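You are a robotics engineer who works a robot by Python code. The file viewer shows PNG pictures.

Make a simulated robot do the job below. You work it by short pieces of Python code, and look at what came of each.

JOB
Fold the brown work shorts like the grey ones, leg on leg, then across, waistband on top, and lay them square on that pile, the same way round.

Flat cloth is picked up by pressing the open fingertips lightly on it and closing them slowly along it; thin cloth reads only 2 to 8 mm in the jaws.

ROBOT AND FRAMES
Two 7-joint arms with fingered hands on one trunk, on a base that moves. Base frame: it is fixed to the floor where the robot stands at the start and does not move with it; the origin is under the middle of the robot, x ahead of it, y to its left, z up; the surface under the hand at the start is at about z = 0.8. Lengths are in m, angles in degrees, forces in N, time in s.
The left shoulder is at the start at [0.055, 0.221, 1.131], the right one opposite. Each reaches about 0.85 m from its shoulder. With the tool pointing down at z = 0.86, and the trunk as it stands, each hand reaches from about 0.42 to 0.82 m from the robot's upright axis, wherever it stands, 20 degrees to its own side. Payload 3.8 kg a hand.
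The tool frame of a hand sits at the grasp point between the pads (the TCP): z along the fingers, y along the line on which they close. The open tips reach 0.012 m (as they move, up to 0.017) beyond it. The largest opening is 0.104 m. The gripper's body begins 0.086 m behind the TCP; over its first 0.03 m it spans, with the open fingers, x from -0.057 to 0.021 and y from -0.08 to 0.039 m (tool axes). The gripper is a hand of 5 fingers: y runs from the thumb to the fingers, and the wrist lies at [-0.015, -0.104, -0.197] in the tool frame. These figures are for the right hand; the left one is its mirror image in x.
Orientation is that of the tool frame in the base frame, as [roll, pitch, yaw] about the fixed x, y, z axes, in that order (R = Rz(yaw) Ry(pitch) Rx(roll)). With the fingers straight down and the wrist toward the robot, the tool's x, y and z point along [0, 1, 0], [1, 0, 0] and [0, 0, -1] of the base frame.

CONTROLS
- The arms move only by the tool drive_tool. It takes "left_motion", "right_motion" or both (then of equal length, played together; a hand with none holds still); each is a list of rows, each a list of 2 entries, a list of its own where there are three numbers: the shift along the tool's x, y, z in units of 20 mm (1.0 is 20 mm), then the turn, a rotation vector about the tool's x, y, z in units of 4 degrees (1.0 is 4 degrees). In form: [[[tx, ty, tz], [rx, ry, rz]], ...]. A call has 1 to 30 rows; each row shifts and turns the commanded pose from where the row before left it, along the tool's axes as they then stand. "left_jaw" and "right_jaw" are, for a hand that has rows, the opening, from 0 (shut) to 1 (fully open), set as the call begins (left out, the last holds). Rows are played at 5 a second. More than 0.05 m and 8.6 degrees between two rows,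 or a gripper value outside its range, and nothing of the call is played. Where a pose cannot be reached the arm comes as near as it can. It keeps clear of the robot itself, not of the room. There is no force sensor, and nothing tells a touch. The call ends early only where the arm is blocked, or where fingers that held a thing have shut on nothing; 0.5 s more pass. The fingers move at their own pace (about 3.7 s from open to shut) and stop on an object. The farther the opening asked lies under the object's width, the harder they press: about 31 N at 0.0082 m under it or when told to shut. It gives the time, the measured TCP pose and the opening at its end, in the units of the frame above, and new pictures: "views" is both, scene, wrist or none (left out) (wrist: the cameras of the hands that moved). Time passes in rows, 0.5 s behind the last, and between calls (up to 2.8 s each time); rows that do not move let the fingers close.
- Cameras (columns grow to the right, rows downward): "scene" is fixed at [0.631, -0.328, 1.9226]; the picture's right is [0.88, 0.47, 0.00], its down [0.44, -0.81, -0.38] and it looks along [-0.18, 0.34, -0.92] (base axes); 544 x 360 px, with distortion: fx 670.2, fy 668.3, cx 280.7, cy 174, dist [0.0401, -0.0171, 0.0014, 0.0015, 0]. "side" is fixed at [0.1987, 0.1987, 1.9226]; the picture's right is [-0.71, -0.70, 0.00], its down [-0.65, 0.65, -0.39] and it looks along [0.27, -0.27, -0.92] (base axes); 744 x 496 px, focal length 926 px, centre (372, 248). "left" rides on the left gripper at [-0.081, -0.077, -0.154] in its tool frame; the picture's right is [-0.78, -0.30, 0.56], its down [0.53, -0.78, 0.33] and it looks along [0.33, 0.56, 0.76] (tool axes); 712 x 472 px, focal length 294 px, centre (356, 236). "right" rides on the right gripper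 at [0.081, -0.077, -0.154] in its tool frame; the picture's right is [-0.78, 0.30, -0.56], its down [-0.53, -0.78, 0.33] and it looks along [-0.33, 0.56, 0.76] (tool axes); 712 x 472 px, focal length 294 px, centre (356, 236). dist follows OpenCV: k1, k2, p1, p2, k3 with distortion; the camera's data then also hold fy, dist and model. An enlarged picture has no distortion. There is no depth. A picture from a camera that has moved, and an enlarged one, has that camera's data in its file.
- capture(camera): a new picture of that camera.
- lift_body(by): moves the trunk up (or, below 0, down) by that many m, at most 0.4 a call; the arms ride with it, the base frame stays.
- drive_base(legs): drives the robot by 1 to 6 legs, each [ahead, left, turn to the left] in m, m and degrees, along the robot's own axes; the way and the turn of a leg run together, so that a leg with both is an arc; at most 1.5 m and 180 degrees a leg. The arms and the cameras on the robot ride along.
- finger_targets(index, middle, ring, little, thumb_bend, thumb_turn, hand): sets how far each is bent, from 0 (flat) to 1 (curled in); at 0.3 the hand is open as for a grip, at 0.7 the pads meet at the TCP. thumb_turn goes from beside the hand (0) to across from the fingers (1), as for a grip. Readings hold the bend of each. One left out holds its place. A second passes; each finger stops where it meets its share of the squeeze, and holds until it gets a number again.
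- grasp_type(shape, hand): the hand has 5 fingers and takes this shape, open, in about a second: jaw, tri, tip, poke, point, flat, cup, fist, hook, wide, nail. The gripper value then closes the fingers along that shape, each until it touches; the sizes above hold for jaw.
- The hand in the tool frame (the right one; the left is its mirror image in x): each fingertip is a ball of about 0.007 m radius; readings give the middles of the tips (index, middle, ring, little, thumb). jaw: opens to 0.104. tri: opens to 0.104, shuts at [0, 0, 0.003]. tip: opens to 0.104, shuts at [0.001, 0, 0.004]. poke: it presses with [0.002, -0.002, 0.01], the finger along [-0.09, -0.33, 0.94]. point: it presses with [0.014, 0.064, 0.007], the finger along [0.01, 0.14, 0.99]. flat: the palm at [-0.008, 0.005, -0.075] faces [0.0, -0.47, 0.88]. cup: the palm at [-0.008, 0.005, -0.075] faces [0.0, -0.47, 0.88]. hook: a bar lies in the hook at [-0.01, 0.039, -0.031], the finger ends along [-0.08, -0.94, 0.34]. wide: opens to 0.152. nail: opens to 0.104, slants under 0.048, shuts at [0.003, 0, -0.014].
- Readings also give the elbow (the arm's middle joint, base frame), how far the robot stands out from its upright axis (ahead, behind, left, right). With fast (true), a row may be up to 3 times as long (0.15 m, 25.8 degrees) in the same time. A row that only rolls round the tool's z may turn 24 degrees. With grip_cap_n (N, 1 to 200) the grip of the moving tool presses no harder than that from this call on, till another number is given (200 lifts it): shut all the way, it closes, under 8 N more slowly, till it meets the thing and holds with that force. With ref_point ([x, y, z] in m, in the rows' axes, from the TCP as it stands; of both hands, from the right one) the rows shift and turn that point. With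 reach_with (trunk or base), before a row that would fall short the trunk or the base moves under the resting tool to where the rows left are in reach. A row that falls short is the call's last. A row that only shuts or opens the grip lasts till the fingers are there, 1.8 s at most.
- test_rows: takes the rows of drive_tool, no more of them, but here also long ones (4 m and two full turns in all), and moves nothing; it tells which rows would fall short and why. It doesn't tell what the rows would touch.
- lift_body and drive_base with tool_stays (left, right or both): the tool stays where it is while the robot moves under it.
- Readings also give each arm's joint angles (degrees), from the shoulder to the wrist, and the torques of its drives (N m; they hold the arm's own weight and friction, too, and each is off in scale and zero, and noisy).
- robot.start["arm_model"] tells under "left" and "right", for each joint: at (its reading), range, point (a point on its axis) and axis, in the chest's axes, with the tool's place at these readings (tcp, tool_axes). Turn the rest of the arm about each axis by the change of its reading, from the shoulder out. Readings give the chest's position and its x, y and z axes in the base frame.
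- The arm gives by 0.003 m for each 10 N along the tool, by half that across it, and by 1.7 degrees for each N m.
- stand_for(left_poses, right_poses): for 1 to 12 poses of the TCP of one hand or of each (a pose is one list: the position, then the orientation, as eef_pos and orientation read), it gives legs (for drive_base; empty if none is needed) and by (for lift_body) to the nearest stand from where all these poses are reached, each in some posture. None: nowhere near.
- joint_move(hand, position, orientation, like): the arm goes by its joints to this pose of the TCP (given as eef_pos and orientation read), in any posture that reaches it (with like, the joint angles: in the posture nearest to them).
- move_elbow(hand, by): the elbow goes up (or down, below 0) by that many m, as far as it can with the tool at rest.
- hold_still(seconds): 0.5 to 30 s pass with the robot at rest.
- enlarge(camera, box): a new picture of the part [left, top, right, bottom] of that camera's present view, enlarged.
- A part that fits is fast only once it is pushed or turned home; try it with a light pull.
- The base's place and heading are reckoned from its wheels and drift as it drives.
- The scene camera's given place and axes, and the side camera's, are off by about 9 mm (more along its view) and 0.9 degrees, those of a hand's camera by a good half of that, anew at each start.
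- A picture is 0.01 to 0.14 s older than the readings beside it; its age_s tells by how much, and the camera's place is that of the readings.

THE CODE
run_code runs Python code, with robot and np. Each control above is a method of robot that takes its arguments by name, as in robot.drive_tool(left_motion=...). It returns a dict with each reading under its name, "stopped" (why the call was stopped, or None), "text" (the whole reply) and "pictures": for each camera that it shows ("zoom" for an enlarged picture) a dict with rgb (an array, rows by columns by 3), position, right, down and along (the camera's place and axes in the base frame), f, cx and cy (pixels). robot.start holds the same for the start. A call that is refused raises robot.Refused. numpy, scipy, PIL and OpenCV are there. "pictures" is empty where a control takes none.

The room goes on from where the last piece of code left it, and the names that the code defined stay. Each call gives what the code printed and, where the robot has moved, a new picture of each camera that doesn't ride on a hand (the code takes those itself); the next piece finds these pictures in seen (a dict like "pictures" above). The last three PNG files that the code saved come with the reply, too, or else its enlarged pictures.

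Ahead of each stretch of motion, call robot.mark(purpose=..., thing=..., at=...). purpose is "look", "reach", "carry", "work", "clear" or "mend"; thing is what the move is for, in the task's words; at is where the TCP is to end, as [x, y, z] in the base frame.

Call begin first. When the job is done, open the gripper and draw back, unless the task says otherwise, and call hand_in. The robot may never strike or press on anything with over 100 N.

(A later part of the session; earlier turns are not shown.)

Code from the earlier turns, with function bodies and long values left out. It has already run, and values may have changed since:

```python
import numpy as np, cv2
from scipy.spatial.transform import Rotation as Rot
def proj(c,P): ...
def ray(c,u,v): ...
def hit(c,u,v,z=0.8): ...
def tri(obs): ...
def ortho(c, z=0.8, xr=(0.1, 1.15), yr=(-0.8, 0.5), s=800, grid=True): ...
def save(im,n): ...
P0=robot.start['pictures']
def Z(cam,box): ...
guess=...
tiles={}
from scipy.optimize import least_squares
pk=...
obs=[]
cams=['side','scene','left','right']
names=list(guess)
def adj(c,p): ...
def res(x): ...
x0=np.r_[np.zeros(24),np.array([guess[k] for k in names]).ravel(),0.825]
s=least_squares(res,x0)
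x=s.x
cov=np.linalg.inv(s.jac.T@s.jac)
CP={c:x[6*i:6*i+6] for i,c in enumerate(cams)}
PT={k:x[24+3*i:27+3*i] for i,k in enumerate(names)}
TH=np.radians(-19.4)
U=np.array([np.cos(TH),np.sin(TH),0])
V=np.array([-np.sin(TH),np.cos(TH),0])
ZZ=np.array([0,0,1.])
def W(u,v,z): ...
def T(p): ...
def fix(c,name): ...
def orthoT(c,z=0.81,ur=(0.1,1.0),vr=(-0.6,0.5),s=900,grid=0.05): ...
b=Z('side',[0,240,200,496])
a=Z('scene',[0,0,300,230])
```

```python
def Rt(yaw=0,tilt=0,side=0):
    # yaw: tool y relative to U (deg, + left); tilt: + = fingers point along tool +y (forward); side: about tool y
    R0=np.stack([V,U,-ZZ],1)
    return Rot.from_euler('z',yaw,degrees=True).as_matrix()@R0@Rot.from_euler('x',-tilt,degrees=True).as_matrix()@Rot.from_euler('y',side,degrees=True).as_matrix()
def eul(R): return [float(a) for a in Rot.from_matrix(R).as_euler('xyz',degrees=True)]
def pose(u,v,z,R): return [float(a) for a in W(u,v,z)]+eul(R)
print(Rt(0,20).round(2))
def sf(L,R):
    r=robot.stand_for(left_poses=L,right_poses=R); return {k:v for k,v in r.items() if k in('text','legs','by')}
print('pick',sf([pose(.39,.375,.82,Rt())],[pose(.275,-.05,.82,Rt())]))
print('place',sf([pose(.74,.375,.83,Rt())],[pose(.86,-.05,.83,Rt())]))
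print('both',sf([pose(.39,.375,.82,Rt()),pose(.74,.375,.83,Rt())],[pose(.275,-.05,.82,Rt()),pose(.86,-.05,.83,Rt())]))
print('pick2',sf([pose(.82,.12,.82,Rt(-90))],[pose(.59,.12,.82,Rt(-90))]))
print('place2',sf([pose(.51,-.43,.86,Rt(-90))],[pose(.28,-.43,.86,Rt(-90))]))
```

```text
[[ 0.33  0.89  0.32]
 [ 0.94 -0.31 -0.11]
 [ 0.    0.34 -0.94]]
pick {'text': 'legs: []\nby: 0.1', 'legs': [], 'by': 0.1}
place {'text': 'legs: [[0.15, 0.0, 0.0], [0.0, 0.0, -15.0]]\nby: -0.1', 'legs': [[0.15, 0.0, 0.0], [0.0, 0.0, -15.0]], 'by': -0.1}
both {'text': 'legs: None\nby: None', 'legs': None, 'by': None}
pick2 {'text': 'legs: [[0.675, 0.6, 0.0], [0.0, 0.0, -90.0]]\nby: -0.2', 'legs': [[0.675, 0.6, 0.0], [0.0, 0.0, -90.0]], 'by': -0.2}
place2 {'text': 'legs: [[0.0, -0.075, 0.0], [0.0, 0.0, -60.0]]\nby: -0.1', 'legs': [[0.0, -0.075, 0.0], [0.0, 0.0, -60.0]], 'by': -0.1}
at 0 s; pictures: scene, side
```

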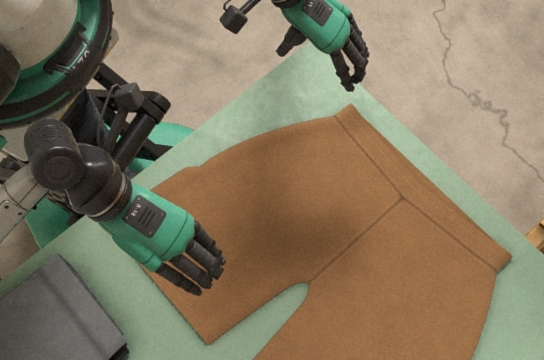

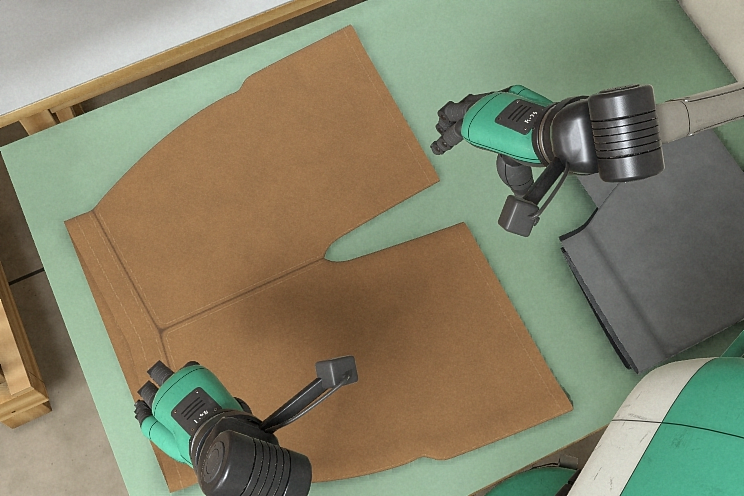

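```python
AM=robot.start['arm_model']
def rotm(a,t):
    K=np.array([[0,-a[2],a[1]],[a[2],0,-a[0]],[-a[1],a[0],0]]); return np.eye(3)+np.sin(t)*K+(1-np.cos(t))*K@K
ARM={}
for h in('left','right'):
    m=AM[h]; ax=np.array(m['axis']); ax/=np.linalg.norm(ax,axis=1)[:,None]
    ARM[h]=dict(at=np.radians(m['at']),rng=np.radians(m['range']),pt=np.array(m['point']),ax=ax,tcp=np.array(m['tcp']),R=Rot.from_matrix(np.array(m['tool_axes']).T).as_matrix())
def fk(h,q):
    m=ARM[h]; R=np.eye(3); t=np.zeros(3); pts=[]; axs=[]
    for i in range(7):
        pts.append(R@m['pt'][i]+t); axs.append(R@m['ax'][i])
        Ri=rotm(m['ax'][i],q[i]-m['at'][i]); t=t+R@(m['pt'][i]-Ri@m['pt'][i]); R=R@Ri
    return R@m['tcp']+t,R@m['R'],np.array(pts),np.array(axs)
def ik(h,p,Rg,q0,it=120,mar=np.radians(3)):
    m=ARM[h]; q=q0.copy(); lo=m['rng'][:,0]+mar; hi=m['rng'][:,1]-mar
    for _ in range(it):
        pp,R,pts,axs=fk(h,q); e=np.r_[p-pp,0.3*Rot.from_matrix(Rg@R.T).as_rotvec()]
        if np.linalg.norm(e)<3e-4: break
        J=np.vstack([np.cross(axs,pp-pts).T,0.3*axs.T])
        for k in range(2):
            dq=J.T@np.linalg.solve(J@J.T+4e-4*np.eye(6),e)
            blk=((q<=lo+1e-6)&(dq<0))|((q>=hi-1e-6)&(dq>0))
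            if not blk.any(): break
            J[:,blk]=0
        dq*=min(1,0.3/np.abs(dq).max()); q=np.clip(q+dq,lo,hi)
    return q,np.linalg.norm(e),pts
S0=robot.start
CH0=np.array(S0['chest position']); CR0=np.array(S0['chest axes']).T
print(CR0)
for h in('left','right'):
    p,R,pts,_=fk(h,ARM[h]['at']); print(CR0@p+CH0, S0[h+'_eef_pos'], eul(CR0@R)); print((pts@CR0.T+CH0).round(3))
    # wrist points in tool frame
    print(((pts-p)@R).round(3)[4:])
def chest(ub,vb,hd,dz=0,pitch=9.1,dx=0):
    Rz=Rot.from_euler('z',hd-19.4,degrees=True).as_matrix()
    return W(ub,vb,0)+Rz@np.array([0.016+dx,0,1.1374+dz]), Rz@Rot.from_euler('y',pitch,degrees=True).as_matrix()
def reach(h,ch,p,R,q0=None):
    c,Rc=ch; q,e,pts=ik(h,Rc.T@(p-c),Rc.T@R,ARM[h]['at'] if q0 is None else q0)
    return q,e,pts@Rc.T+c
for dz in(0,-0.1):
  for hd in(0,20,35):
    for vb in(0.05,0.15,0.25):
        ch=chest(0.02,vb,hd,dz)
        print(dz,hd,vb,[round(reach(h,ch,W(*p),Rt())[1],3) for h,p in(('left',(.74,.375,.83)),('right',(.86,-.05,.83)))])
```

```text
[[ 0.9874  0.      0.1583]
 [ 0.      1.      0.    ]
 [-0.1583  0.      0.9874]]
[0.44634693 0.1659     1.03832724] [0.4466, 0.1658, 1.0382] [-179.7635142963585, -0.20382548999779124, 90.51947413043824]
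[[0.055 0.152 1.131]
 [0.055 0.221 1.131]
 [0.099 0.296 1.121]
 [0.226 0.459 1.107]
 [0.282 0.377 1.152]
 [0.343 0.179 1.236]
 [0.375 0.18  1.192]]
[[ 0.213 -0.163 -0.112]
 [ 0.015 -0.104 -0.197]
 [ 0.015 -0.071 -0.153]]
[ 0.41739134 -0.1801      1.10282462] [0.4177, -0.1802, 1.1028] [179.60477606127154, -0.027072363714644075, 90.35536536261654]
[[ 0.055 -0.152  1.131]
 [ 0.055 -0.221  1.131]
 [ 0.092 -0.3    1.136]
 [ 0.2   -0.474  1.163]
 [ 0.252 -0.394  1.215]
 [ 0.312 -0.196  1.299]
 [ 0.345 -0.196  1.256]]
[[-0.212 -0.166 -0.114]
 [-0.015 -0.104 -0.197]
 [-0.015 -0.071 -0.153]]
0 0 0.05 [np.float64(0.0), np.float64(0.077)]
0 0 0.15 [np.float64(0.0), np.float64(0.074)]
0 0 0.25 [np.float64(0.0), np.float64(0.065)]
0 20 0.05 [np.float64(0.037), np.float64(0.0)]
0 20 0.15 [np.float64(0.027), np.float64(0.0)]
0 20 0.25 [np.float64(0.036), np.float64(0.019)]
0 35 0.05 [np.float64(0.1), np.float64(0.0)]
0 35 0.15 [np.float64(0.075), np.float64(0.0)]
0 35 0.25 [np.float64(0.092), np.float64(0.005)]
-0.1 0 0.05 [np.float64(0.0), np.float64(0.065)]
-0.1 0 0.15 [np.float64(0.0), np.float64(0.049)]
-0.1 0 0.25 [np.float64(0.0), np.float64(0.059)]
-0.1 20 0.05 [np.float64(0.027), np.float64(0.0)]
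-0.1 20 0.15 [np.float64(0.016), np.float64(0.0)]
-0.1 20 0.25 [np.float64(0.023), np.float64(0.015)]
-0.1 35 0.05 [np.float64(0.088), np.float64(0.0)]
-0.1 35 0.15 [np.float64(0.066), np.float64(0.0)]
-0.1 35 0.25 [np.float64(0.083), np.float64(0.004)]
at 0 s; pictures: none, as the robot has not moved
```

```python
rng=np.random.default_rng(0)
def best(h,ch,p,R,n=3):
    b=reach(h,ch,p,R)
    for i in range(n):
        if b[1]<1e-3: break
        q0=np.clip(ARM[h]['at']+rng.normal(0,0.6,7),ARM[h]['rng'][:,0]+.1,ARM[h]['rng'][:,1]-.1)
        c=reach(h,ch,p,R,q0)
        if c[1]<b[1]: b=c
    return b
import time; t0=time.time()
for hd in(-15,-30,-45):
  for vb in(0.05,0.2,0.35):
    ch=chest(0.0,vb,hd,-0.03)
    print(hd,vb,'L',[int(1000*best('left',ch,W(.82,.12,.82),Rt(y,0,s),1)[1]) for y,s in((0,0),(-45,0),(-90,0),(-90,15),(-90,30))],'R',[int(1000*best('right',ch,W(.60,.12,.82),Rt(y),1)[1]) for y in(0,-45,-90)])
print(time.time()-t0, Rt(-90,0,15)[:,2]@U)
```

```text
-15 0.05 L [0, 29, 87, 51, 8] R [0, 51, 112]
-15 0.2 L [42, 57, 111, 71, 34] R [0, 0, 27]
-15 0.35 L [105, 117, 158, 116, 91] R [0, 0, 0]
-30 0.05 L [0, 0, 50, 6, 0] R [77, 142, 179]
-30 0.2 L [0, 1, 63, 21, 0] R [0, 36, 99]
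-30 0.35 L [53, 55, 101, 68, 33] R [0, 0, 38]
-45 0.05 L [0, 0, 22, 0, 0] R [193, 189, 252]
-45 0.2 L [0, 0, 25, 0, 0] R [76, 127, 179]
-45 0.35 L [0, 2, 59, 32, 0] R [12, 51, 113]
2.2619073390960693 0.25881904510252074
at 0 s; pictures: none, as the robot has not moved
```

```python
def cur(st,h): return np.array(st[h+'_eef_pos']),Rot.from_euler('xyz',st[h+'_orientation'],degrees=True).as_matrix()
def row(p0,R0,p1,R1):
    return [[float(a) for a in R0.T@(p1-p0)/0.02],[float(a) for a in np.degrees(Rot.from_matrix(R0.T@R1).as_rotvec())/4]]
p0,R0=cur(S0,'right')
for x in(0.76,0.79,0.82,0.85,0.88,0.92,0.96):
    r=robot.test_rows(right_motion=[row(p0,R0,np.array([x,-0.221,0.83]),Rt(19.4))]); print(x,r['text'])
print(r.keys())
for x in(0.22,0.26,0.30,0.34,0.38):
    r=robot.test_rows(right_motion=[row(p0,R0,np.array([x,-0.221,0.82]),Rt(19.4))]); print(x,r['text'])
```

```text
0.76 every row is in reach
right fingertips at the last pose, as now bent (base frame): [[0.818, -0.215, 0.827], [0.819, -0.232, 0.826], [0.819, -0.249, 0.83], [0.817, -0.264, 0.849], [0.701, -0.221, 0.828]]
0.79 right hand would fall short: row 1 (row 1: joint 7 at its end (1 is at the shoulder); short by 0.018 m and 0.0 degrees; the last pose is in reach with the trunk moved by -0.15 m; with reach_with the robot looks for a place from which the rows are in reach)
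right fingertips at the last pose, as now bent (base frame): [[0.848, -0.215, 0.827], [0.849, -0.232, 0.826], [0.849, -0.249, 0.83], [0.847, -0.264, 0.849], [0.731, -0.221, 0.828]]
0.82 right hand would fall short: row 1 (row 1: joint 7 at its end (1 is at the shoulder); short by 0.05 m and 0.0 degrees; the last pose is in reach with the trunk moved by -0.1 m; with reach_with the robot looks for a place from which the rows are in reach)
right fingertips at the last pose, as now bent (base frame): [[0.878, -0.215, 0.827], [0.879, -0.232, 0.826], [0.879, -0.249, 0.83], [0.877, -0.264, 0.849], [0.761, -0.221, 0.828]]
0.85 right hand would fall short: row 1 (row 1: joint 7 at its end (1 is at the shoulder); short by 0.082 m and 0.0 degrees; the last pose is in reach with the trunk moved by -0.2 m; with reach_with the robot looks for a place from which the rows are in reach)
right fingertips at the last pose, as now bent (base frame): [[0.908, -0.215, 0.827], [0.909, -0.232, 0.826], [0.909, -0.249, 0.83], [0.907, -0.264, 0.849], [0.791, -0.221, 0.828]]
0.88 right hand would fall short: row 1 (row 1: joint 7 at its end (1 is at the shoulder); short by 0.115 m and 0.0 degrees; no clear posture reaches the last pose from here; it does with the base 0.1 m ahead and 0.0 to the left and the trunk moved by -0.15; with reach_with the robot looks for a place from which the rows are in reach)
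right fingertips at the last pose, as now bent (base frame): [[0.938, -0.215, 0.827], [0.939, -0.232, 0.826], [0.939, -0.249, 0.83], [0.937, -0.264, 0.849], [0.821, -0.221, 0.828]]
0.92 right hand would fall short: row 1 (row 1: joint 7 at its end (1 is at the shoulder); short by 0.156 m and 0.0 degrees; no clear posture reaches the last pose from here; it does with the base 0.2 m ahead and 0.0 to the left; with reach_with the robot looks for a place from which the rows are in reach)
right fingertips at the last pose, as now bent (base frame): [[0.978, -0.215, 0.827], [0.979, -0.232, 0.826], [0.979, -0.249, 0.83], [0.977, -0.264, 0.849], [0.861, -0.221, 0.828]]
0.96 right hand would fall short: row 1 (row 1: joint 7 at its end (1 is at the shoulder); short by 0.198 m and 0.0 degrees; no clear posture reaches the last pose from here; it does with the base 0.2 m ahead and 0.0 to the left and the trunk moved by -0.15; with reach_with the robot looks for a place from which the rows are in reach)
right fingertips at the last pose, as now bent (base frame): [[1.018, -0.215, 0.827], [1.019, -0.232, 0.826], [1.019, -0.249, 0.83], [1.017, -0.264, 0.849], [0.901, -0.221, 0.828]]
dict_keys(['stopped', 'text', 'right hand would fall short', 'right fingertips at the last pose, as now bent (base frame)', 'pictures'])
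0.22 right hand would fall short: row 1 (row 1: joint 4 at its end (1 is at the shoulder); short by 0.285 m and 0.0 degrees; the last pose is in reach with the trunk moved by 0.15 m; with reach_with the robot looks for a place from which the rows are in reach)
right fingertips at the last pose, as now bent (base frame): [[0.278, -0.215, 0.817], [0.279, -0.232, 0.816], [0.279, -0.249, 0.82], [0.277, -0.264, 0.839], [0.161, -0.221, 0.818]]
0.26 right hand would fall short: row 1 (row 1: joint 4 at its end (1 is at the shoulder); short by 0.258 m and 0.0 degrees; the last pose is in reach with the trunk moved by 0.1 m; with reach_with the robot looks for a place from which the rows are in reach)
right fingertips at the last pose, as now bent (base frame): [[0.318, -0.215, 0.817], [0.319, -0.232, 0.816], [0.319, -0.249, 0.82], [0.317, -0.264, 0.839], [0.201, -0.221, 0.818]]
0.3 right hand would fall short: row 1 (row 1: joint 4 at its end (1 is at the shoulder); short by 0.233 m and 0.0 degrees; the last pose is in reach with the trunk moved by 0.1 m; with reach_with the robot looks for a place from which the rows are in reach)
right fingertips at the last pose, as now bent (base frame): [[0.358, -0.215, 0.817], [0.359, -0.232, 0.816], [0.359, -0.249, 0.82], [0.357, -0.264, 0.839], [0.241, -0.221, 0.818]]
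0.34 right hand would fall short: row 1 (row 1: joint 4 at its end (1 is at the shoulder); short by 0.21 m and 0.0 degrees; the last pose is in reach with the trunk moved by 0.05 m; with reach_with the robot looks for a place from which the rows are in reach)
right fingertips at the last pose, as now bent (base frame): [[0.398, -0.215, 0.817], [0.399, -0.232, 0.816], [0.399, -0.249, 0.82], [0.397, -0.264, 0.839], [0.281, -0.221, 0.818]]
0.38 right hand would fall short: row 1 (row 1: joint 4 at its end (1 is at the shoulder); short by 0.176 m and 0.0 degrees; the last pose is in reach with the trunk moved by 0.05 m; with reach_with the robot looks for a place from which the rows are in reach)
right fingertips at the last pose, as now bent (base frame): [[0.438, -0.215, 0.817], [0.439, -0.232, 0.816], [0.439, -0.249, 0.82], [0.437, -0.264, 0.839], [0.321, -0.221, 0.818]]
at 0 s; pictures: scene, side
```

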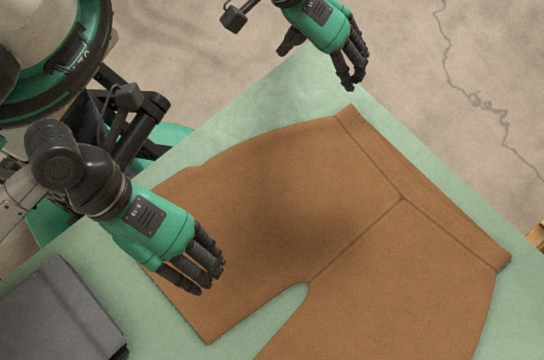

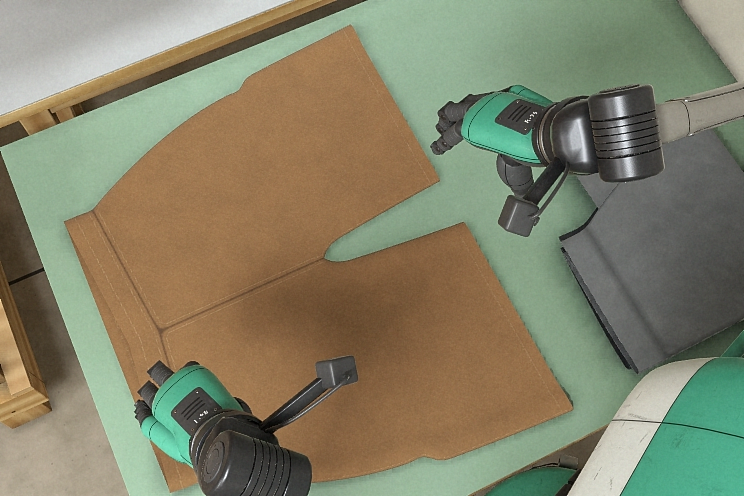

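```python
from scipy.spatial.transform import Slerp
def track(h,ch,q,p1,R1,n=15):
    c,Rc=ch; p0,R0,_,_=fk(h,q); p1c=Rc.T@(p1-c); R1c=Rc.T@R1
    sl=Slerp([0,1],Rot.from_matrix([R0,R1c]))
    for s in np.linspace(0,1,n+1)[1:]:
        q,e,pts=ik(h,p0+(p1c-p0)*s,sl(s).as_matrix(),q,it=30)
    return q,e,pts@Rc.T+c
ch=(CH0,CR0)
for h,sg in(('right',-1),('left',1)):
  for yaw in(0,-45,-90,45):
    for x in(0.45,0.6,0.75):
        q,e,pts=track(h,ch,ARM[h]['at'],np.array([x,sg*0.221,0.83]),Rt(19.4+yaw))
        print(h,yaw,x,np.degrees(q).round(0),round(e,3),pts[3].round(2))
```

```text
right 0 0.45 [  76.   75.  -86.  132. -142.   63. -110.] 0.0 [ 0.15 -0.5   1.09]
right 0 0.6 [  80.   54.  -83.   98. -131.   58. -126.] 0.0 [ 0.24 -0.44  1.07]
right 0 0.75 [  85.   24.  -79.   42. -117.   49. -156.] 0.0 [ 0.33 -0.31  1.07]
right -45 0.45 [  80.   58.  -89.  127. -141.   99.  -66.] 0.0 [ 0.23 -0.45  1.07]
right -45 0.6 [  83.   41.  -86.   91. -139.   88.  -82.] 0.0 [ 0.29 -0.39  1.07]
right -45 0.75 [  88.    3.  -83.   17. -134.   65. -111.] 0.0 [ 0.34 -0.21  1.08]
right -90 0.45 [  94.   43. -101.  109. -113.  112.  -24.] 0.0 [ 0.29 -0.4   1.1 ]
right -90 0.6 [  85.   25.  -85.   67. -130.  109.  -51.] 0.0 [ 0.33 -0.32  1.07]
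right -90 0.75 [  89.    3.  -85.   22. -134.   91.  -70.] 0.062 [ 0.34 -0.16  1.09]
right 45 0.45 [ 130.   72. -144.  123. -104.   28. -169.] 0.015 [ 0.16 -0.49  1.17]
right 45 0.6 [ 127.   49. -144.   96.  -92.   19. -169.] 0.071 [ 0.24 -0.45  1.16]
right 45 0.75 [ 113.   33. -135.   69.  -88.   17. -169.] 0.117 [ 0.3  -0.38  1.14]
left 0 0.45 [ 60.  74. -70. 132.  37. -66.  66.] 0.0 [0.15 0.49 1.07]
left 0 0.6 [ 68.  52. -68.  98.  45. -63.  49.] 0.0 [0.23 0.44 1.04]
left 0 0.75 [ 80.  22. -66.  42.  53. -53.  22.] 0.0 [0.32 0.31 1.05]
left -45 0.45 [ 59.  78. -66. 121.  78. -44.  -4.] 0.0 [0.13 0.5  1.09]
left -45 0.6 [ 67.  52. -62.  84.  83. -55. -21.] 0.0 [0.23 0.43 1.04]
left -45 0.75 [ 83.  17. -59.  22.  88. -59. -52.] 0.022 [0.34 0.24 1.09]
left -90 0.45 [ 60.  66. -60. 102. 107. -68. -65.] 0.0 [0.17 0.48 1.05]
left -90 0.6 [ 74.  36. -60.  54. 102. -82. -80.] 0.0 [0.29 0.37 1.04]
left -90 0.75 [  89.   10.  -59.    5.   96.  -83. -100.] 0.088 [0.34 0.29 1.07]
left 45 0.45 [  65.   57.  -73.  127.   33. -104.  107.] 0.0 [0.21 0.45 1.03]
left 45 0.6 [ 73.  39. -72.  91.  33. -93.  92.] 0.0 [0.28 0.38 1.03]
left 45 0.75 [ 86.   3. -71.  17.  34. -66.  68.] 0.0 [0.34 0.21 1.08]
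at 0 s; pictures: none, as the robot has not moved
```

```python
cl=P0['left']; cs=fix(P0['side'],'side')
for z in(0.75,0.85,0.95): print(z,T(hit(cl,297,148,z)).round(2),T(hit(cl,5,303,z)).round(2),T(hit(cl,303,5,z)).round(2))
for z in(0,0.2,0.5,0.8): print(z,T(hit(cs,15,428,z)).round(2),T(hit(cs,48,402,z)).round(2),T(hit(cl,268,245,z)).round(2))
save(Z('left',[0,0,400,330])['rgb'],'a.png')
ch=chest(-0.32,0.16,0)
for h,ps in(('left',[(.39,.365,.82),(.22,.365,.90),(.383,.365,.98)]),('right',[(.28,-.035,.82),(.12,-.035,.94),(.383,-.035,1.09)])):
    q=ARM[h]['at']
    for p in ps:
        q,e,pts=track(h,ch,q,W(*p),Rt()); print(h,p,np.degrees(q).round(0),round(e,3),T(pts[3]).round(2))
    ch2=chest(-0.03,0.16,0)
    for p,t in[(ps[-1],0),((.56,.365,.84) if h=='left' else (.67,-.035,.84),0),((.56,.365,.84) if h=='left' else (.67,-.035,.84),-20)]:
        q,e,pts=track(h,ch2,q,W(*p),Rt(0,t)); print(h,p,t,np.degrees(q).round(0),round(e,3),T(pts[3]).round(2))
```

```text
0.75 [0.87 0.68 0.75] [0.89 4.25 0.75] [1.56 0.71 0.75]
0.85 [0.75 0.57 0.85] [0.76 3.33 0.85] [1.28 0.6  0.85]
0.95 [0.62 0.47 0.95] [0.63 2.42 0.95] [1.   0.48 0.95]
0 [ 0.82  0.75 -0.  ] [0.84 0.67 0.  ] [1.08 1.7  0.  ]
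0.2 [0.75 0.7  0.2 ] [0.77 0.63 0.2 ] [0.95 1.45 0.2 ]
0.5 [0.64 0.62 0.5 ] [0.65 0.56 0.5 ] [0.76 1.07 0.5 ]
0.8 [0.53 0.54 0.8 ] [0.54 0.5  0.8 ] [0.57 0.7  0.8 ]
left (0.39, 0.365, 0.82) [ 76.  31. -68.  62.  49. -56.  34.] 0.0 [-0.02  0.51  1.04]
left (0.22, 0.365, 0.9) [ 71.  60. -64. 116.  49. -74.  54.] 0.0 [-0.11  0.62  1.06]
left (0.383, 0.365, 0.98) [ 88.  33. -63.  69.  55. -74.  31.] 0.0 [-0.01  0.52  1.1 ]
left (0.383, 0.365, 0.98) 0 [ 76.  75. -56. 141.  63. -85.  62.] 0.006 [0.12 0.66 1.11]
left (0.56, 0.365, 0.84) 0 [ 69.  52. -68. 101.  44. -66.  51.] 0.0 [0.21 0.59 1.04]
left (0.56, 0.365, 0.84) -20 [ 76.  41. -67.  82.  62. -80.  37.] 0.0 [0.25 0.55 1.05]
right (0.28, -0.035, 0.82) [  80.   50.  -84.   97. -134.   59. -123.] 0.0 [-0.07 -0.27  1.07]
right (0.12, -0.035, 0.94) [  88.   73.  -77.  138. -124.   78. -113.] 0.0 [-0.15 -0.33  1.12]
right (0.383, -0.035, 1.09) [ 106.   30.  -72.   61. -114.   79. -151.] 0.0 [-0.   -0.18  1.17]
right (0.383, -0.035, 1.09) 0 [ 105.   69.  -63.  134.  -99.   96. -118.] 0.0 [ 0.15 -0.32  1.16]
right (0.67, -0.035, 0.84) 0 [  84.   34.  -81.   68. -125.   55. -139.] 0.0 [ 0.27 -0.2   1.07]
right (0.67, -0.035, 0.84) -20 [  90.   12.  -77.   25. -108.   70. -166.] 0.0 [ 0.31 -0.09  1.09]
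at 0 s; pictures: a.png
```

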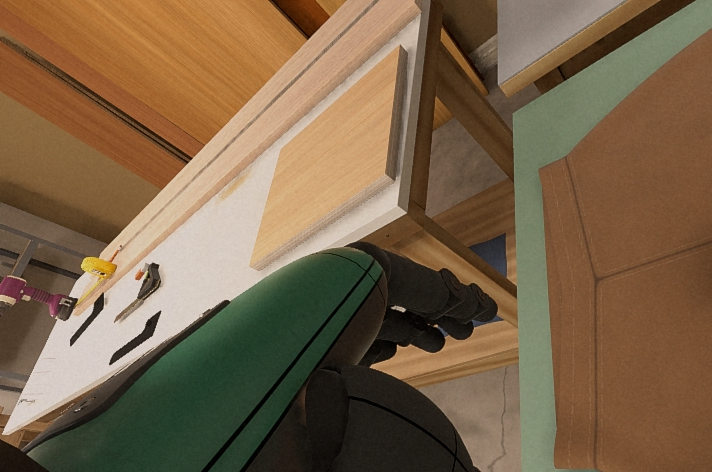

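```python
ST=S0
def basepose(st):
    x,y,h=st['robot x, y, heading']; t=T([x,y,0]); return t[0],t[1],h+19.4
def leg_to(ub,vb,hd):
    x,y,h=ST['robot x, y, heading']; D=W(ub,vb,0)[:2]-[x,y]; turn=hd-19.4-h
    a=np.radians(h+turn/2); k=np.sinc(np.radians(turn/2)/np.pi)
    return [float((np.cos(a)*D[0]+np.sin(a)*D[1])/k),float((-np.sin(a)*D[0]+np.cos(a)*D[1])/k),float(turn)]
def show(st):
    print('t',st['t'],'stopped',st['stopped'],'base',np.round(basepose(st),3),'out',st['stands out'])
    for h in('left','right'):
        p,R=cur(st,h); print(h,T(p).round(4),np.round(st[h+'_orientation'],1),'w',st[h+'_grip_width'],'elbow',T(st[h+'_elbow']).round(2),'q',st[h+'_joint angles'])
robot.mark(purpose='reach',thing='brown work shorts, near side',at=[float(a) for a in W(.28,-.035,.82)])
lg=leg_to(-0.32,0.16,0); print(lg)
ST=robot.drive_base(legs=[lg]); show(ST); print(ST['text'])
```

```text
[-0.28897862022470794, 0.21119112531349488, -19.5]
t 3.2 stopped None base [-0.32   0.153  0.6  ] out [0.52, 0.35, 0.53, 0.54]
left [0.1251 0.3282 1.0381] [-179.7   -0.2   71.7] w 0.1037 elbow [-0.1   0.62  1.11] q [85.3, 58.9, -54.5, 131.8, 65.3, -98.4, 63.5]
right [ 0.1001 -0.0182  1.1024] [179.6   0.   71.6] w 0.1037 elbow [-0.11 -0.32  1.16] q [106.3, 64.9, -62.7, 132.1, -99.4, 97.7, -116.7]
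t: 3.2
left_eef_pos: [0.227, 0.268, 1.0381]
left_orientation: [-179.7, -0.2, 71.7]
left_grip_width: 0.1037
left_shape: jaw
left_bend: [0.3, 0.3, 0.3, 0.3, 0.3, 0.97]
left_fingertips: [[-0.0056, 0.0581, 0.0029], [0.0113, 0.0587, 0.0041], [0.028, 0.0602, 0.0001], [0.0438, 0.0567, -0.0185], [-0.0007, -0.0594, 0.0019]]
left_joint angles: [85.3, 58.9, -54.5, 131.8, 65.3, -98.4, 63.5]
left_joint torques: [10.74, 1.38, 5.56, -2.74, -0.66, 0.34, -0.21]
left_elbow: [0.112, 0.6171, 1.107]
right_eef_pos: [0.0884, -0.0504, 1.1024]
right_orientation: [179.6, 0.0, 71.6]
right_grip_width: 0.1037
right_shape: jaw
right_bend: [0.3, 0.3, 0.3, 0.3, 0.3, 0.97]
right_fingertips: [[0.0062, 0.0584, 0.0032], [-0.0107, 0.0581, 0.0032], [-0.0281, 0.0588, 0.0003], [-0.0425, 0.0571, -0.0198], [-0.0002, -0.0592, 0.0021]]
right_joint angles: [106.3, 64.9, -62.7, 132.1, -99.4, 97.7, -116.7]
right_joint torques: [9.97, -1.09, 6.37, -2.46, -0.73, -0.25, 0.04]
right_elbow: [-0.213, -0.259, 1.1642]
trunk travel left (down, up): [-0.211, 0.246]
robot x, y, heading: [-0.2508, 0.2502, -18.8]
stands out: [0.52, 0.35, 0.53, 0.54]
chest position: [-0.2338, 0.2496, 1.1375]
chest axes: [[0.9348, -0.3179, -0.1586], [0.322, 0.9467, 0.0001], [0.1501, -0.0512, 0.9873]]
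at 3 s; pictures: scene, side
```

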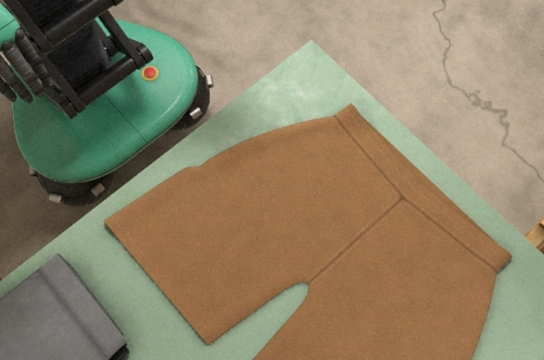

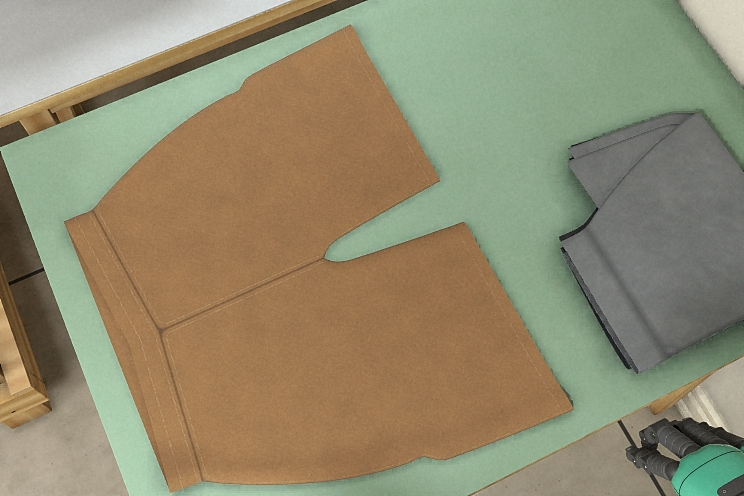

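```python
P1=dict(seen)
zp=Z('side',[540,90,744,390]); PILE0=zp
save(orthoT(fix(zp,'side'),z=0.835,ur=(0.18,0.62),vr=(-0.56,-0.1),s=2000),'a.png')
save(Z('side',[550,90,730,210])['rgb'],'b.png')
cl=robot.capture(camera='left')['pictures']['left']; cr=robot.capture(camera='right')['pictures']['right']
kw=dict(ur=(0.15,0.95),vr=(-0.3,0.5),s=700)
save(np.hstack([orthoT(cl,**kw),orthoT(cr,**kw)]),'c.png')
```

```text
at 3 s; pictures: a.png, b.png, c.png
```

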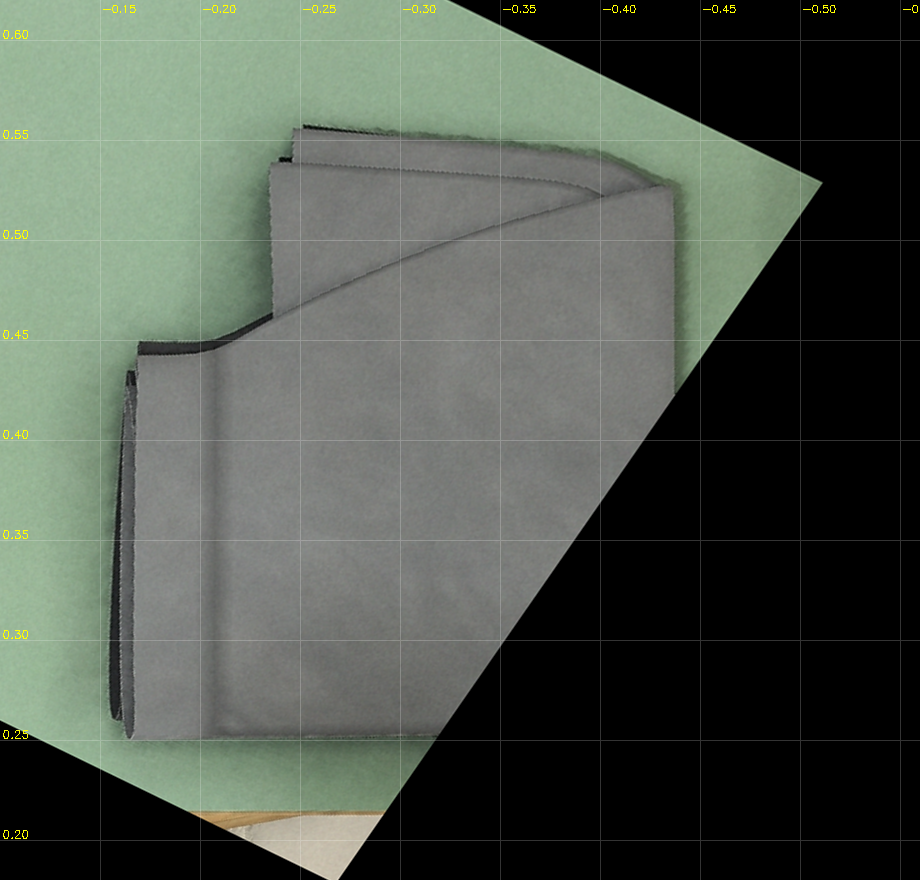

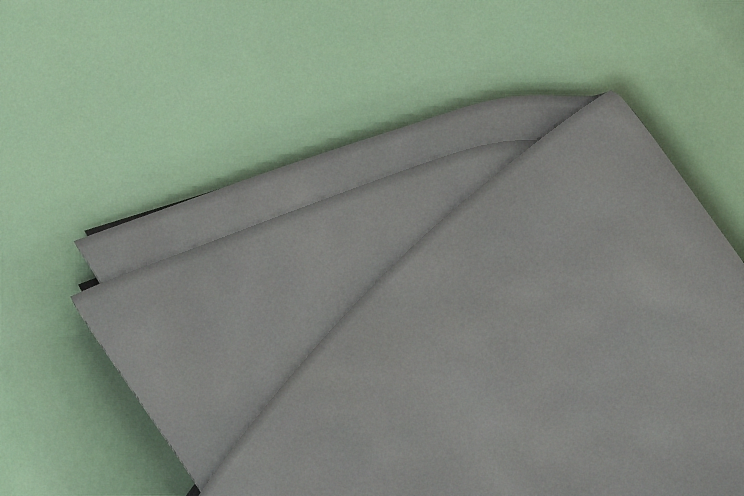

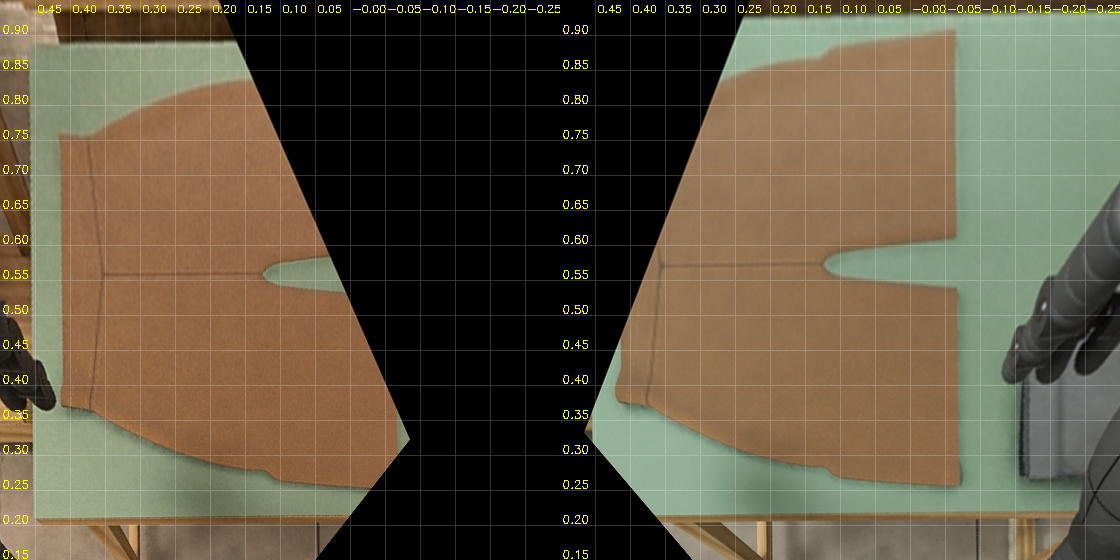

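```python
def patch(c,p,half=0.03,s=2000):
    t=T(p); return orthoT(c,z=t[2],ur=(t[0]-half,t[0]+half+1e-9),vr=(t[1]-half,t[1]+half+1e-9),s=s,grid=0)
def feat(im):
    im=im.astype('f4')+1; a=np.log(im[...,0]/im[...,1]); l=np.log(im.sum(2)); l=cv2.GaussianBlur(l,(0,0),2)-cv2.GaussianBlur(l,(0,0),10)
    return cv2.GaussianBlur(a,(0,0),2)+0.7*l
def zoomat(cn,c,p,hw):
    uv,_=proj(c,p); H,Wd=c['rgb'].shape[:2]
    if not(8<uv[0]<Wd-8 and 8<uv[1]<H-8): return None
    hh=hw*H/Wd; x0=int(np.clip(uv[0]-hw,0,Wd-2*hw-1)); y0=int(np.clip(uv[1]-hh,0,H-2*hh-1))
    return Z(cn,[x0,y0,x0+2*hw,int(y0+2*hh)])
TEMPL={}
for k in names:
    if k=='tfl': continue
    z=zoomat('side',P1['side'],PT[k],62) if k!='nwl' else zoomat('scene',P1['scene'],PT[k],46)
    TEMPL[k]=feat(patch(fix(z,'side' if k!='nwl' else 'scene'),PT[k],0.018))
def match(c,k,half=0.05):
    im=patch(c,PT[k],half); r=cv2.matchTemplate(feat(im),TEMPL[k],cv2.TM_CCOEFF_NORMED); _,mx,_,(a,b)=cv2.minMaxLoc(r)
    dv=-(a-(r.shape[1]-1)/2)/2000; du=-(b-(r.shape[0]-1)/2)/2000
    return PT[k]+du*U+dv*V,mx,du,dv
obs2=[]
for cn,c in(('left',cl),('right',cr),('scene',P1['scene']),('side',P1['side'])):
    for k in TEMPL:
        if any(o[0]==cn and o[1]==k for o in obs) and cn in('side','scene'): continue
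        z=zoomat(cn,c,PT[k],60)
        if z is None: continue
        p,mx,du,dv=match(z,k); print(cn,k,round(mx,2),round(du,4),round(dv,4))
        if mx>0.8:
            d=p-z['position']; obs2.append((cn,k,d/np.linalg.norm(d)))
```

```text
left crotch 0.93 -0.0075 0.015
left yoke 0.98 -0.009 0.0135
left fwl 0.99 -0.012 0.0135
left nwl 0.91 -0.0025 0.012
right crotch 0.94 0.008 0.0125
right yoke 0.43 -0.032 0.0185
right nwl 0.94 0.005 0.0155
right nhi 1.0 0.008 0.01
right nho 0.99 0.005 0.0085
right fhi 0.97 0.0095 0.0105
right fho 0.95 0.023 0.0125
scene nho 0.97 -0.027 0.0005
side nwl 0.56 -0.0105 0.024
at 3 s; pictures: 089_zoom.png, 090_zoom.png, 091_zoom.png
```

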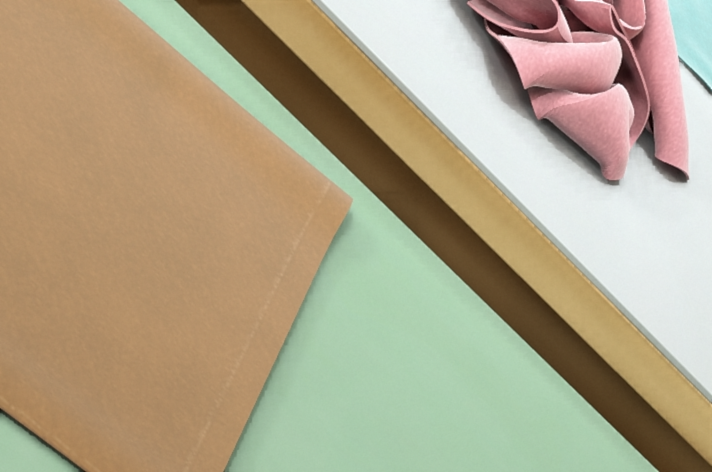

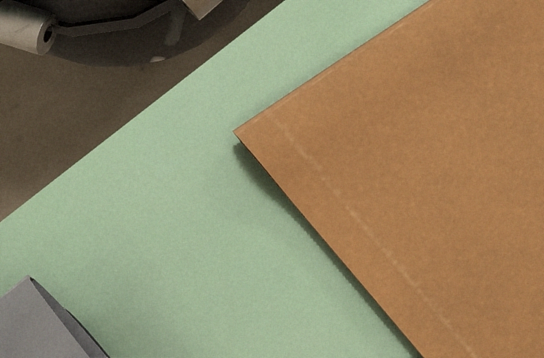

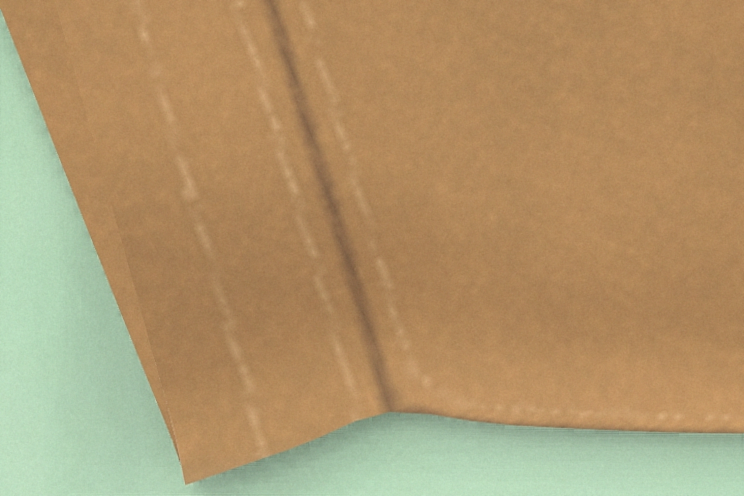

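```python
def camR(c): return np.stack([c['right'],c['down'],c['along']],1)
def adjh(c,m,dr=None):
    # m: mount offset in camera frame, dr: drift (dx,dy,dth) told->true world
    c=dict(c); Rc=camR(c); pos=c['position']+Rc@m[:3]; Rc=Rc@Rot.from_rotvec(m[3:]).as_matrix()
    if dr is not None:
        Rz=Rot.from_rotvec([0,0,dr[2]]).as_matrix(); pos=Rz@pos+[dr[0],dr[1],0]; Rc=Rz@Rc
    c['position']=pos; c['right'],c['down'],c['along']=Rc.T; return c
OB=[(cn,k,camR(P0[cn]).T@d,P0[cn],0) for cn,k,d in obs]
for cn,k,d in obs2:
    c={'left':cl,'right':cr}.get(cn,P0[cn]); OB.append((cn,k,camR(c).T@d,c,1 if cn in('left','right') else 0))
def res2(x):
    cp={c:x[6*i:6*i+6] for i,c in enumerate(cams)}; pt={k:x[24+3*i:27+3*i] for i,k in enumerate(names)}; zt=x[-4]; dr=x[-3:]
    r=[]
    for cn,k,d,c,sid in OB:
        c2=adj(c,cp[cn]) if cn in('side','scene') else adjh(c,cp[cn],dr if sid else None)
        v=pt[k]-c2['position']; v/=np.linalg.norm(v)
        r+=list(np.cross(camR(c2)@d,v)/(0.0007 if cn in('side','scene') else 0.0018))
    for c in cams:
        s=(0.006,np.radians(0.55)) if c in('side','scene') else (0.004,np.radians(0.4))
        r+=list(cp[c][:3]/s[0])+list(cp[c][3:]/s[1])
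    for k in names:
        r.append((pt[k][2]-zt-(0 if k=='tfl' else 0.005))/(0.0005 if k=='tfl' else (0.005 if k in('nho','fho','nwl','fwl') else 0.0015)))
    r+=list(dr/[0.02,0.02,0.02])
    return np.array(r)
x0=np.r_[np.zeros(24),np.array([PT[k] for k in names]).ravel(),0.805,0,0,0]
s=least_squares(res2,x0); x=s.x; cov=np.linalg.inv(s.jac.T@s.jac)
print('cost',s.cost,len(OB),'zt',x[-4],np.sqrt(cov[-4,-4]),'drift',x[-3:])
CP={c:x[6*i:6*i+6] for i,c in enumerate(cams)}; DR=x[-3:].copy()
for c in cams: print(c,CP[c][:3].round(4),np.degrees(CP[c][3:]).round(2))
PT={k:x[24+3*i:27+3*i] for i,k in enumerate(names)}
def told(p,dr=None):
    dr=DR if dr is None else dr
    return Rot.from_rotvec([0,0,-dr[2]]).apply(np.asarray(p)-[dr[0],dr[1],0])
for k in names: print(k,T(PT[k]).round(4),T(told(PT[k])).round(4))
```

```text
cost 9.34451861902336 35 zt 0.8078904856160233 0.005158857639622302 drift [-0.00024377 -0.0087337  -0.00604588]
side [ 0.0011 -0.0019  0.003 ] [-0.02 -0.27 -0.08]
scene [ 0.0038  0.0004 -0.0031] [-0.22 -0.83  0.18]
left [-0.0001  0.0018 -0.0023] [ 0.37 -0.04  0.02]
right [-0.0008 -0.0002  0.0011] [-0.38 -0.25 -0.14]
crotch [0.563  0.1106 0.812 ] [0.5596 0.1223 0.812 ]
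yoke [0.5631 0.337  0.8128] [0.5583 0.3487 0.8128]
fwl [0.7597 0.3596 0.8149] [0.7548 0.3724 0.8149]
nwl [0.3667 0.3593 0.8167] [0.3618 0.3698 0.8167]
nhi [ 0.5293 -0.0769  0.8128] [ 0.527  -0.0654  0.8128]
nho [ 0.2488 -0.0766  0.817 ] [ 0.2465 -0.0668  0.817 ]
fhi [ 0.597  -0.0765  0.8128] [ 0.5947 -0.0646  0.8128]
fho [ 0.878  -0.0763  0.8156] [ 0.8757 -0.0627  0.8156]
tfl [0.9097 0.4433 0.8079] [0.9043 0.4571 0.8079]
at 3 s; pictures: none, as the robot has not moved
```

```python
from scipy.interpolate import CubicSpline, PchipInterpolator
CMD={h:cur(ST,h) for h in('left','right')}
def ease(n,a=0.25):
    t=(np.arange(n)+0.5)/n; w=np.minimum(1,np.minimum(t,1-t)/a+0.12); return np.cumsum(w)/w.sum()
def path(h,wps,ss,knots):
    P=[CMD[h][0]]+[w[0] for w in wps]; Rs=[CMD[h][1]]+[w[1] for w in wps]
    f=PchipInterpolator(knots,np.array(P)) if len(P)>2 else (lambda s:P[0]+(P[1]-P[0])*s)
    sl=Slerp(knots,Rot.from_matrix(Rs))
    return [(np.array(f(s)),sl(min(s,1)).as_matrix()) for s in ss]
def plan(L=None,R=None,n=None,step=0.03,lin=False):
    H={h:w for h,w in(('left',L),('right',R)) if w}
    seg=None
    for h,w in H.items():
        P=[CMD[h]]+list(w); d=np.array([max(np.linalg.norm(b[0]-a[0]),np.degrees(Rot.from_matrix(a[1].T@b[1]).magnitude())*step/5.5,1e-4) for a,b in zip(P,P[1:])])
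        seg=d if seg is None else np.maximum(seg,d)
    knots=np.r_[0,np.cumsum(seg)]/seg.sum(); knots[-1]=1
    n=n or max(2,int(np.ceil(seg.sum()/step*1.28)))
    ss=np.arange(1,n+1)/n if lin else ease(n)
    return {h:path(h,w,ss,knots) for h,w in H.items()}
def torows(pl):
    out={}
    for h,ps in pl.items():
        P=[CMD[h]]+ps; out[h+'_motion']=[row(*a,*b) for a,b in zip(P,P[1:])]
    return out
def test(pl): 
    t=robot.test_rows(**torows(pl))['text']; return '\n'.join(l for l in t.split('\n') if 'fingertips' not in l)
def play(pl,quiet=False,**kw):
    global ST
    ST=robot.drive_tool(**torows(pl),**kw)
    for h in pl: CMD[h]=pl[h][-1]
    if not quiet: show(ST)
    for h in pl:
        e=cur(ST,h)[0]-CMD[h][0]
        if not quiet: print('  err',h,(T(e)*1000).round(1),'rot',round(float(np.degrees(Rot.from_matrix(CMD[h][1].T@cur(ST,h)[1]).magnitude())),1))
    if ST['stopped']: print('STOPPED',ST['stopped'])
    return ST
def mark(p,th,at): robot.mark(purpose=p,thing=th,at=[float(a) for a in at])
YW=0.35
pl=plan(L=[(W(.30,.365,.95),Rt(YW)),(W(.394,.375,.85),Rt(YW))],R=[(W(.22,-.025,.96),Rt(YW)),(W(.282,-.027,.85),Rt(YW))])
print(len(pl['left']),test(pl))
mark('reach','brown work shorts, near waistband and hem corners',W(.282,-.027,.82))
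play(pl,left_jaw=0.55,right_jaw=0.55,views='wrist')
print(ST['left_fingertips'],ST['right_fingertips'],ST['left_bend'],ST['right_bend'])
save(np.vstack([ST['pictures']['left']['rgb'],ST['pictures']['right']['rgb']]),'a.png')
```

```text
15 every row is in reach
t 6.8 stopped None base [-0.32   0.153  0.6  ] out [0.79, 0.35, 0.42, 0.5]
left [0.3934 0.375  0.8506] [-1.798e+02 -1.000e-01  7.090e+01] w 0.057 elbow [-0.02  0.51  1.05] q [77.7, 30.8, -65.7, 61.7, 49.9, -59.7, 30.8]
right [ 0.2814 -0.0268  0.8502] [ 1.798e+02 -1.000e-01  7.100e+01] w 0.057 elbow [-0.06 -0.27  1.08] q [81.8, 50.9, -82.1, 99.3, -131.9, 63.0, -123.4]
  err left [-0.6 -0.   0.6] rot 0.2
  err right [-0.6  0.2  0.2] rot 0.2
[[-0.0062, 0.0356, 0.0038], [0.0107, 0.0362, 0.0041], [0.027, 0.0357, -0.0003], [0.0432, 0.0377, -0.0125], [0.0, -0.0359, 0.0036]] [[0.0057, 0.0364, 0.0041], [-0.0109, 0.0362, 0.0035], [-0.0274, 0.0363, -0.0001], [-0.0424, 0.0384, -0.0117], [0.0, -0.0362, 0.0027]] [0.48, 0.48, 0.48, 0.48, 0.49, 1.0] [0.48, 0.48, 0.48, 0.48, 0.49, 1.0]
at 7 s; pictures: scene, side, a.png
```

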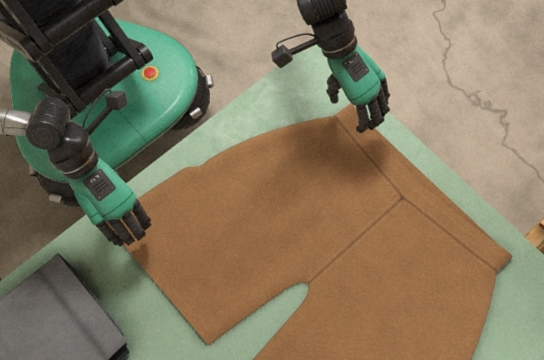

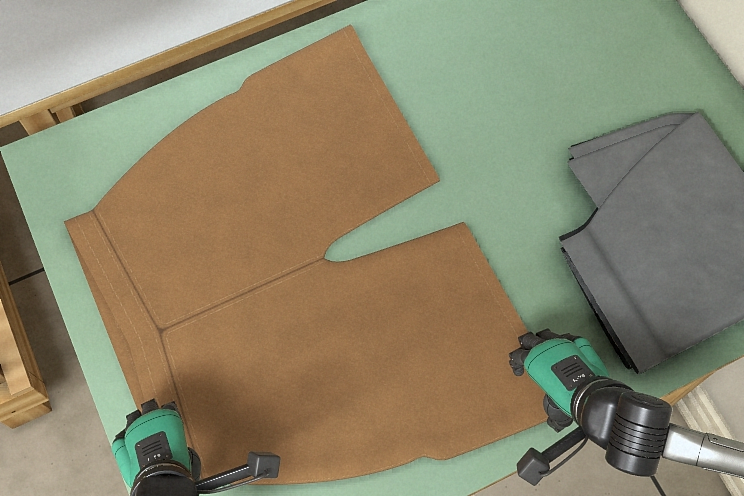

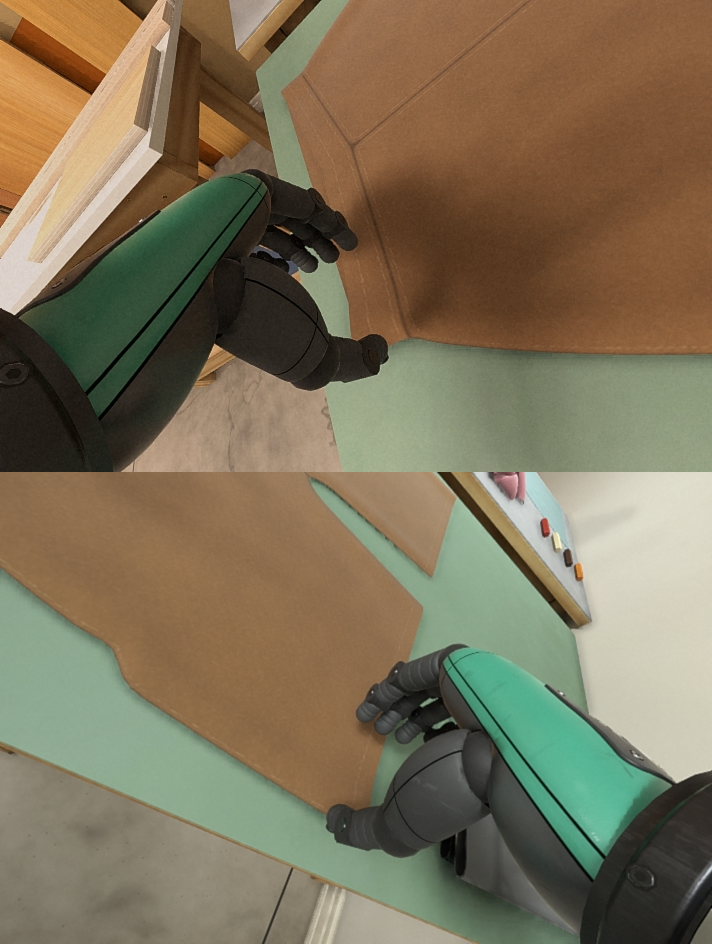

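```python
def hc(cn,c=None):
    c=c or robot.capture(camera=cn)['pictures'][cn]; return adjh(c,CP[cn])
def tips(st,h):
    p,R=cur(st,h); return np.array(st[h+'_fingertips'])@R.T+p
def ortho_tips(h,c,z=0.813,half=0.1,s=2400,ctr=None):
    t=T(cur(ST,h)[0]) if ctr is None else ctr; im=orthoT(c,z=z,ur=(t[0]-half,t[0]+half+1e-9),vr=(t[1]-half,t[1]+half+1e-9),s=s,grid=0.02)
    for q in tips(ST,h):
        q=T(q); cv2.circle(im,(int((t[1]+half-q[1])*s),int((t[0]+half-q[0])*s)),int(0.007*s),(255,0,0),1)
    return im
a=hc('left',ST['pictures']['left']); b=hc('right',ST['pictures']['right'])
save(np.hstack([ortho_tips('left',a),ortho_tips('right',b)]),'a.png')
def drawtips(h,c):
    im=c['rgb'].copy()
    for q in tips(ST,h):
        uv,d=proj(c,q); cv2.circle(im,(int(uv[0]),int(uv[1])),int(0.007*c['f']/d),(255,0,0),1)
    return im
save(np.vstack([drawtips('left',hc('left',Z('left',[260,170,560,400]))),drawtips('right',hc('right',Z('right',[220,180,520,410])))]),'b.png')
print(ST['left_joint torques'],ST['right_joint torques'])
```

```text
[17.13, 1.2, 5.39, 2.69, -0.44, 0.79, -0.1] [14.98, 1.98, 8.41, 1.53, -0.7, -0.31, 0.11]
at 7 s; pictures: a.png, b.png
```

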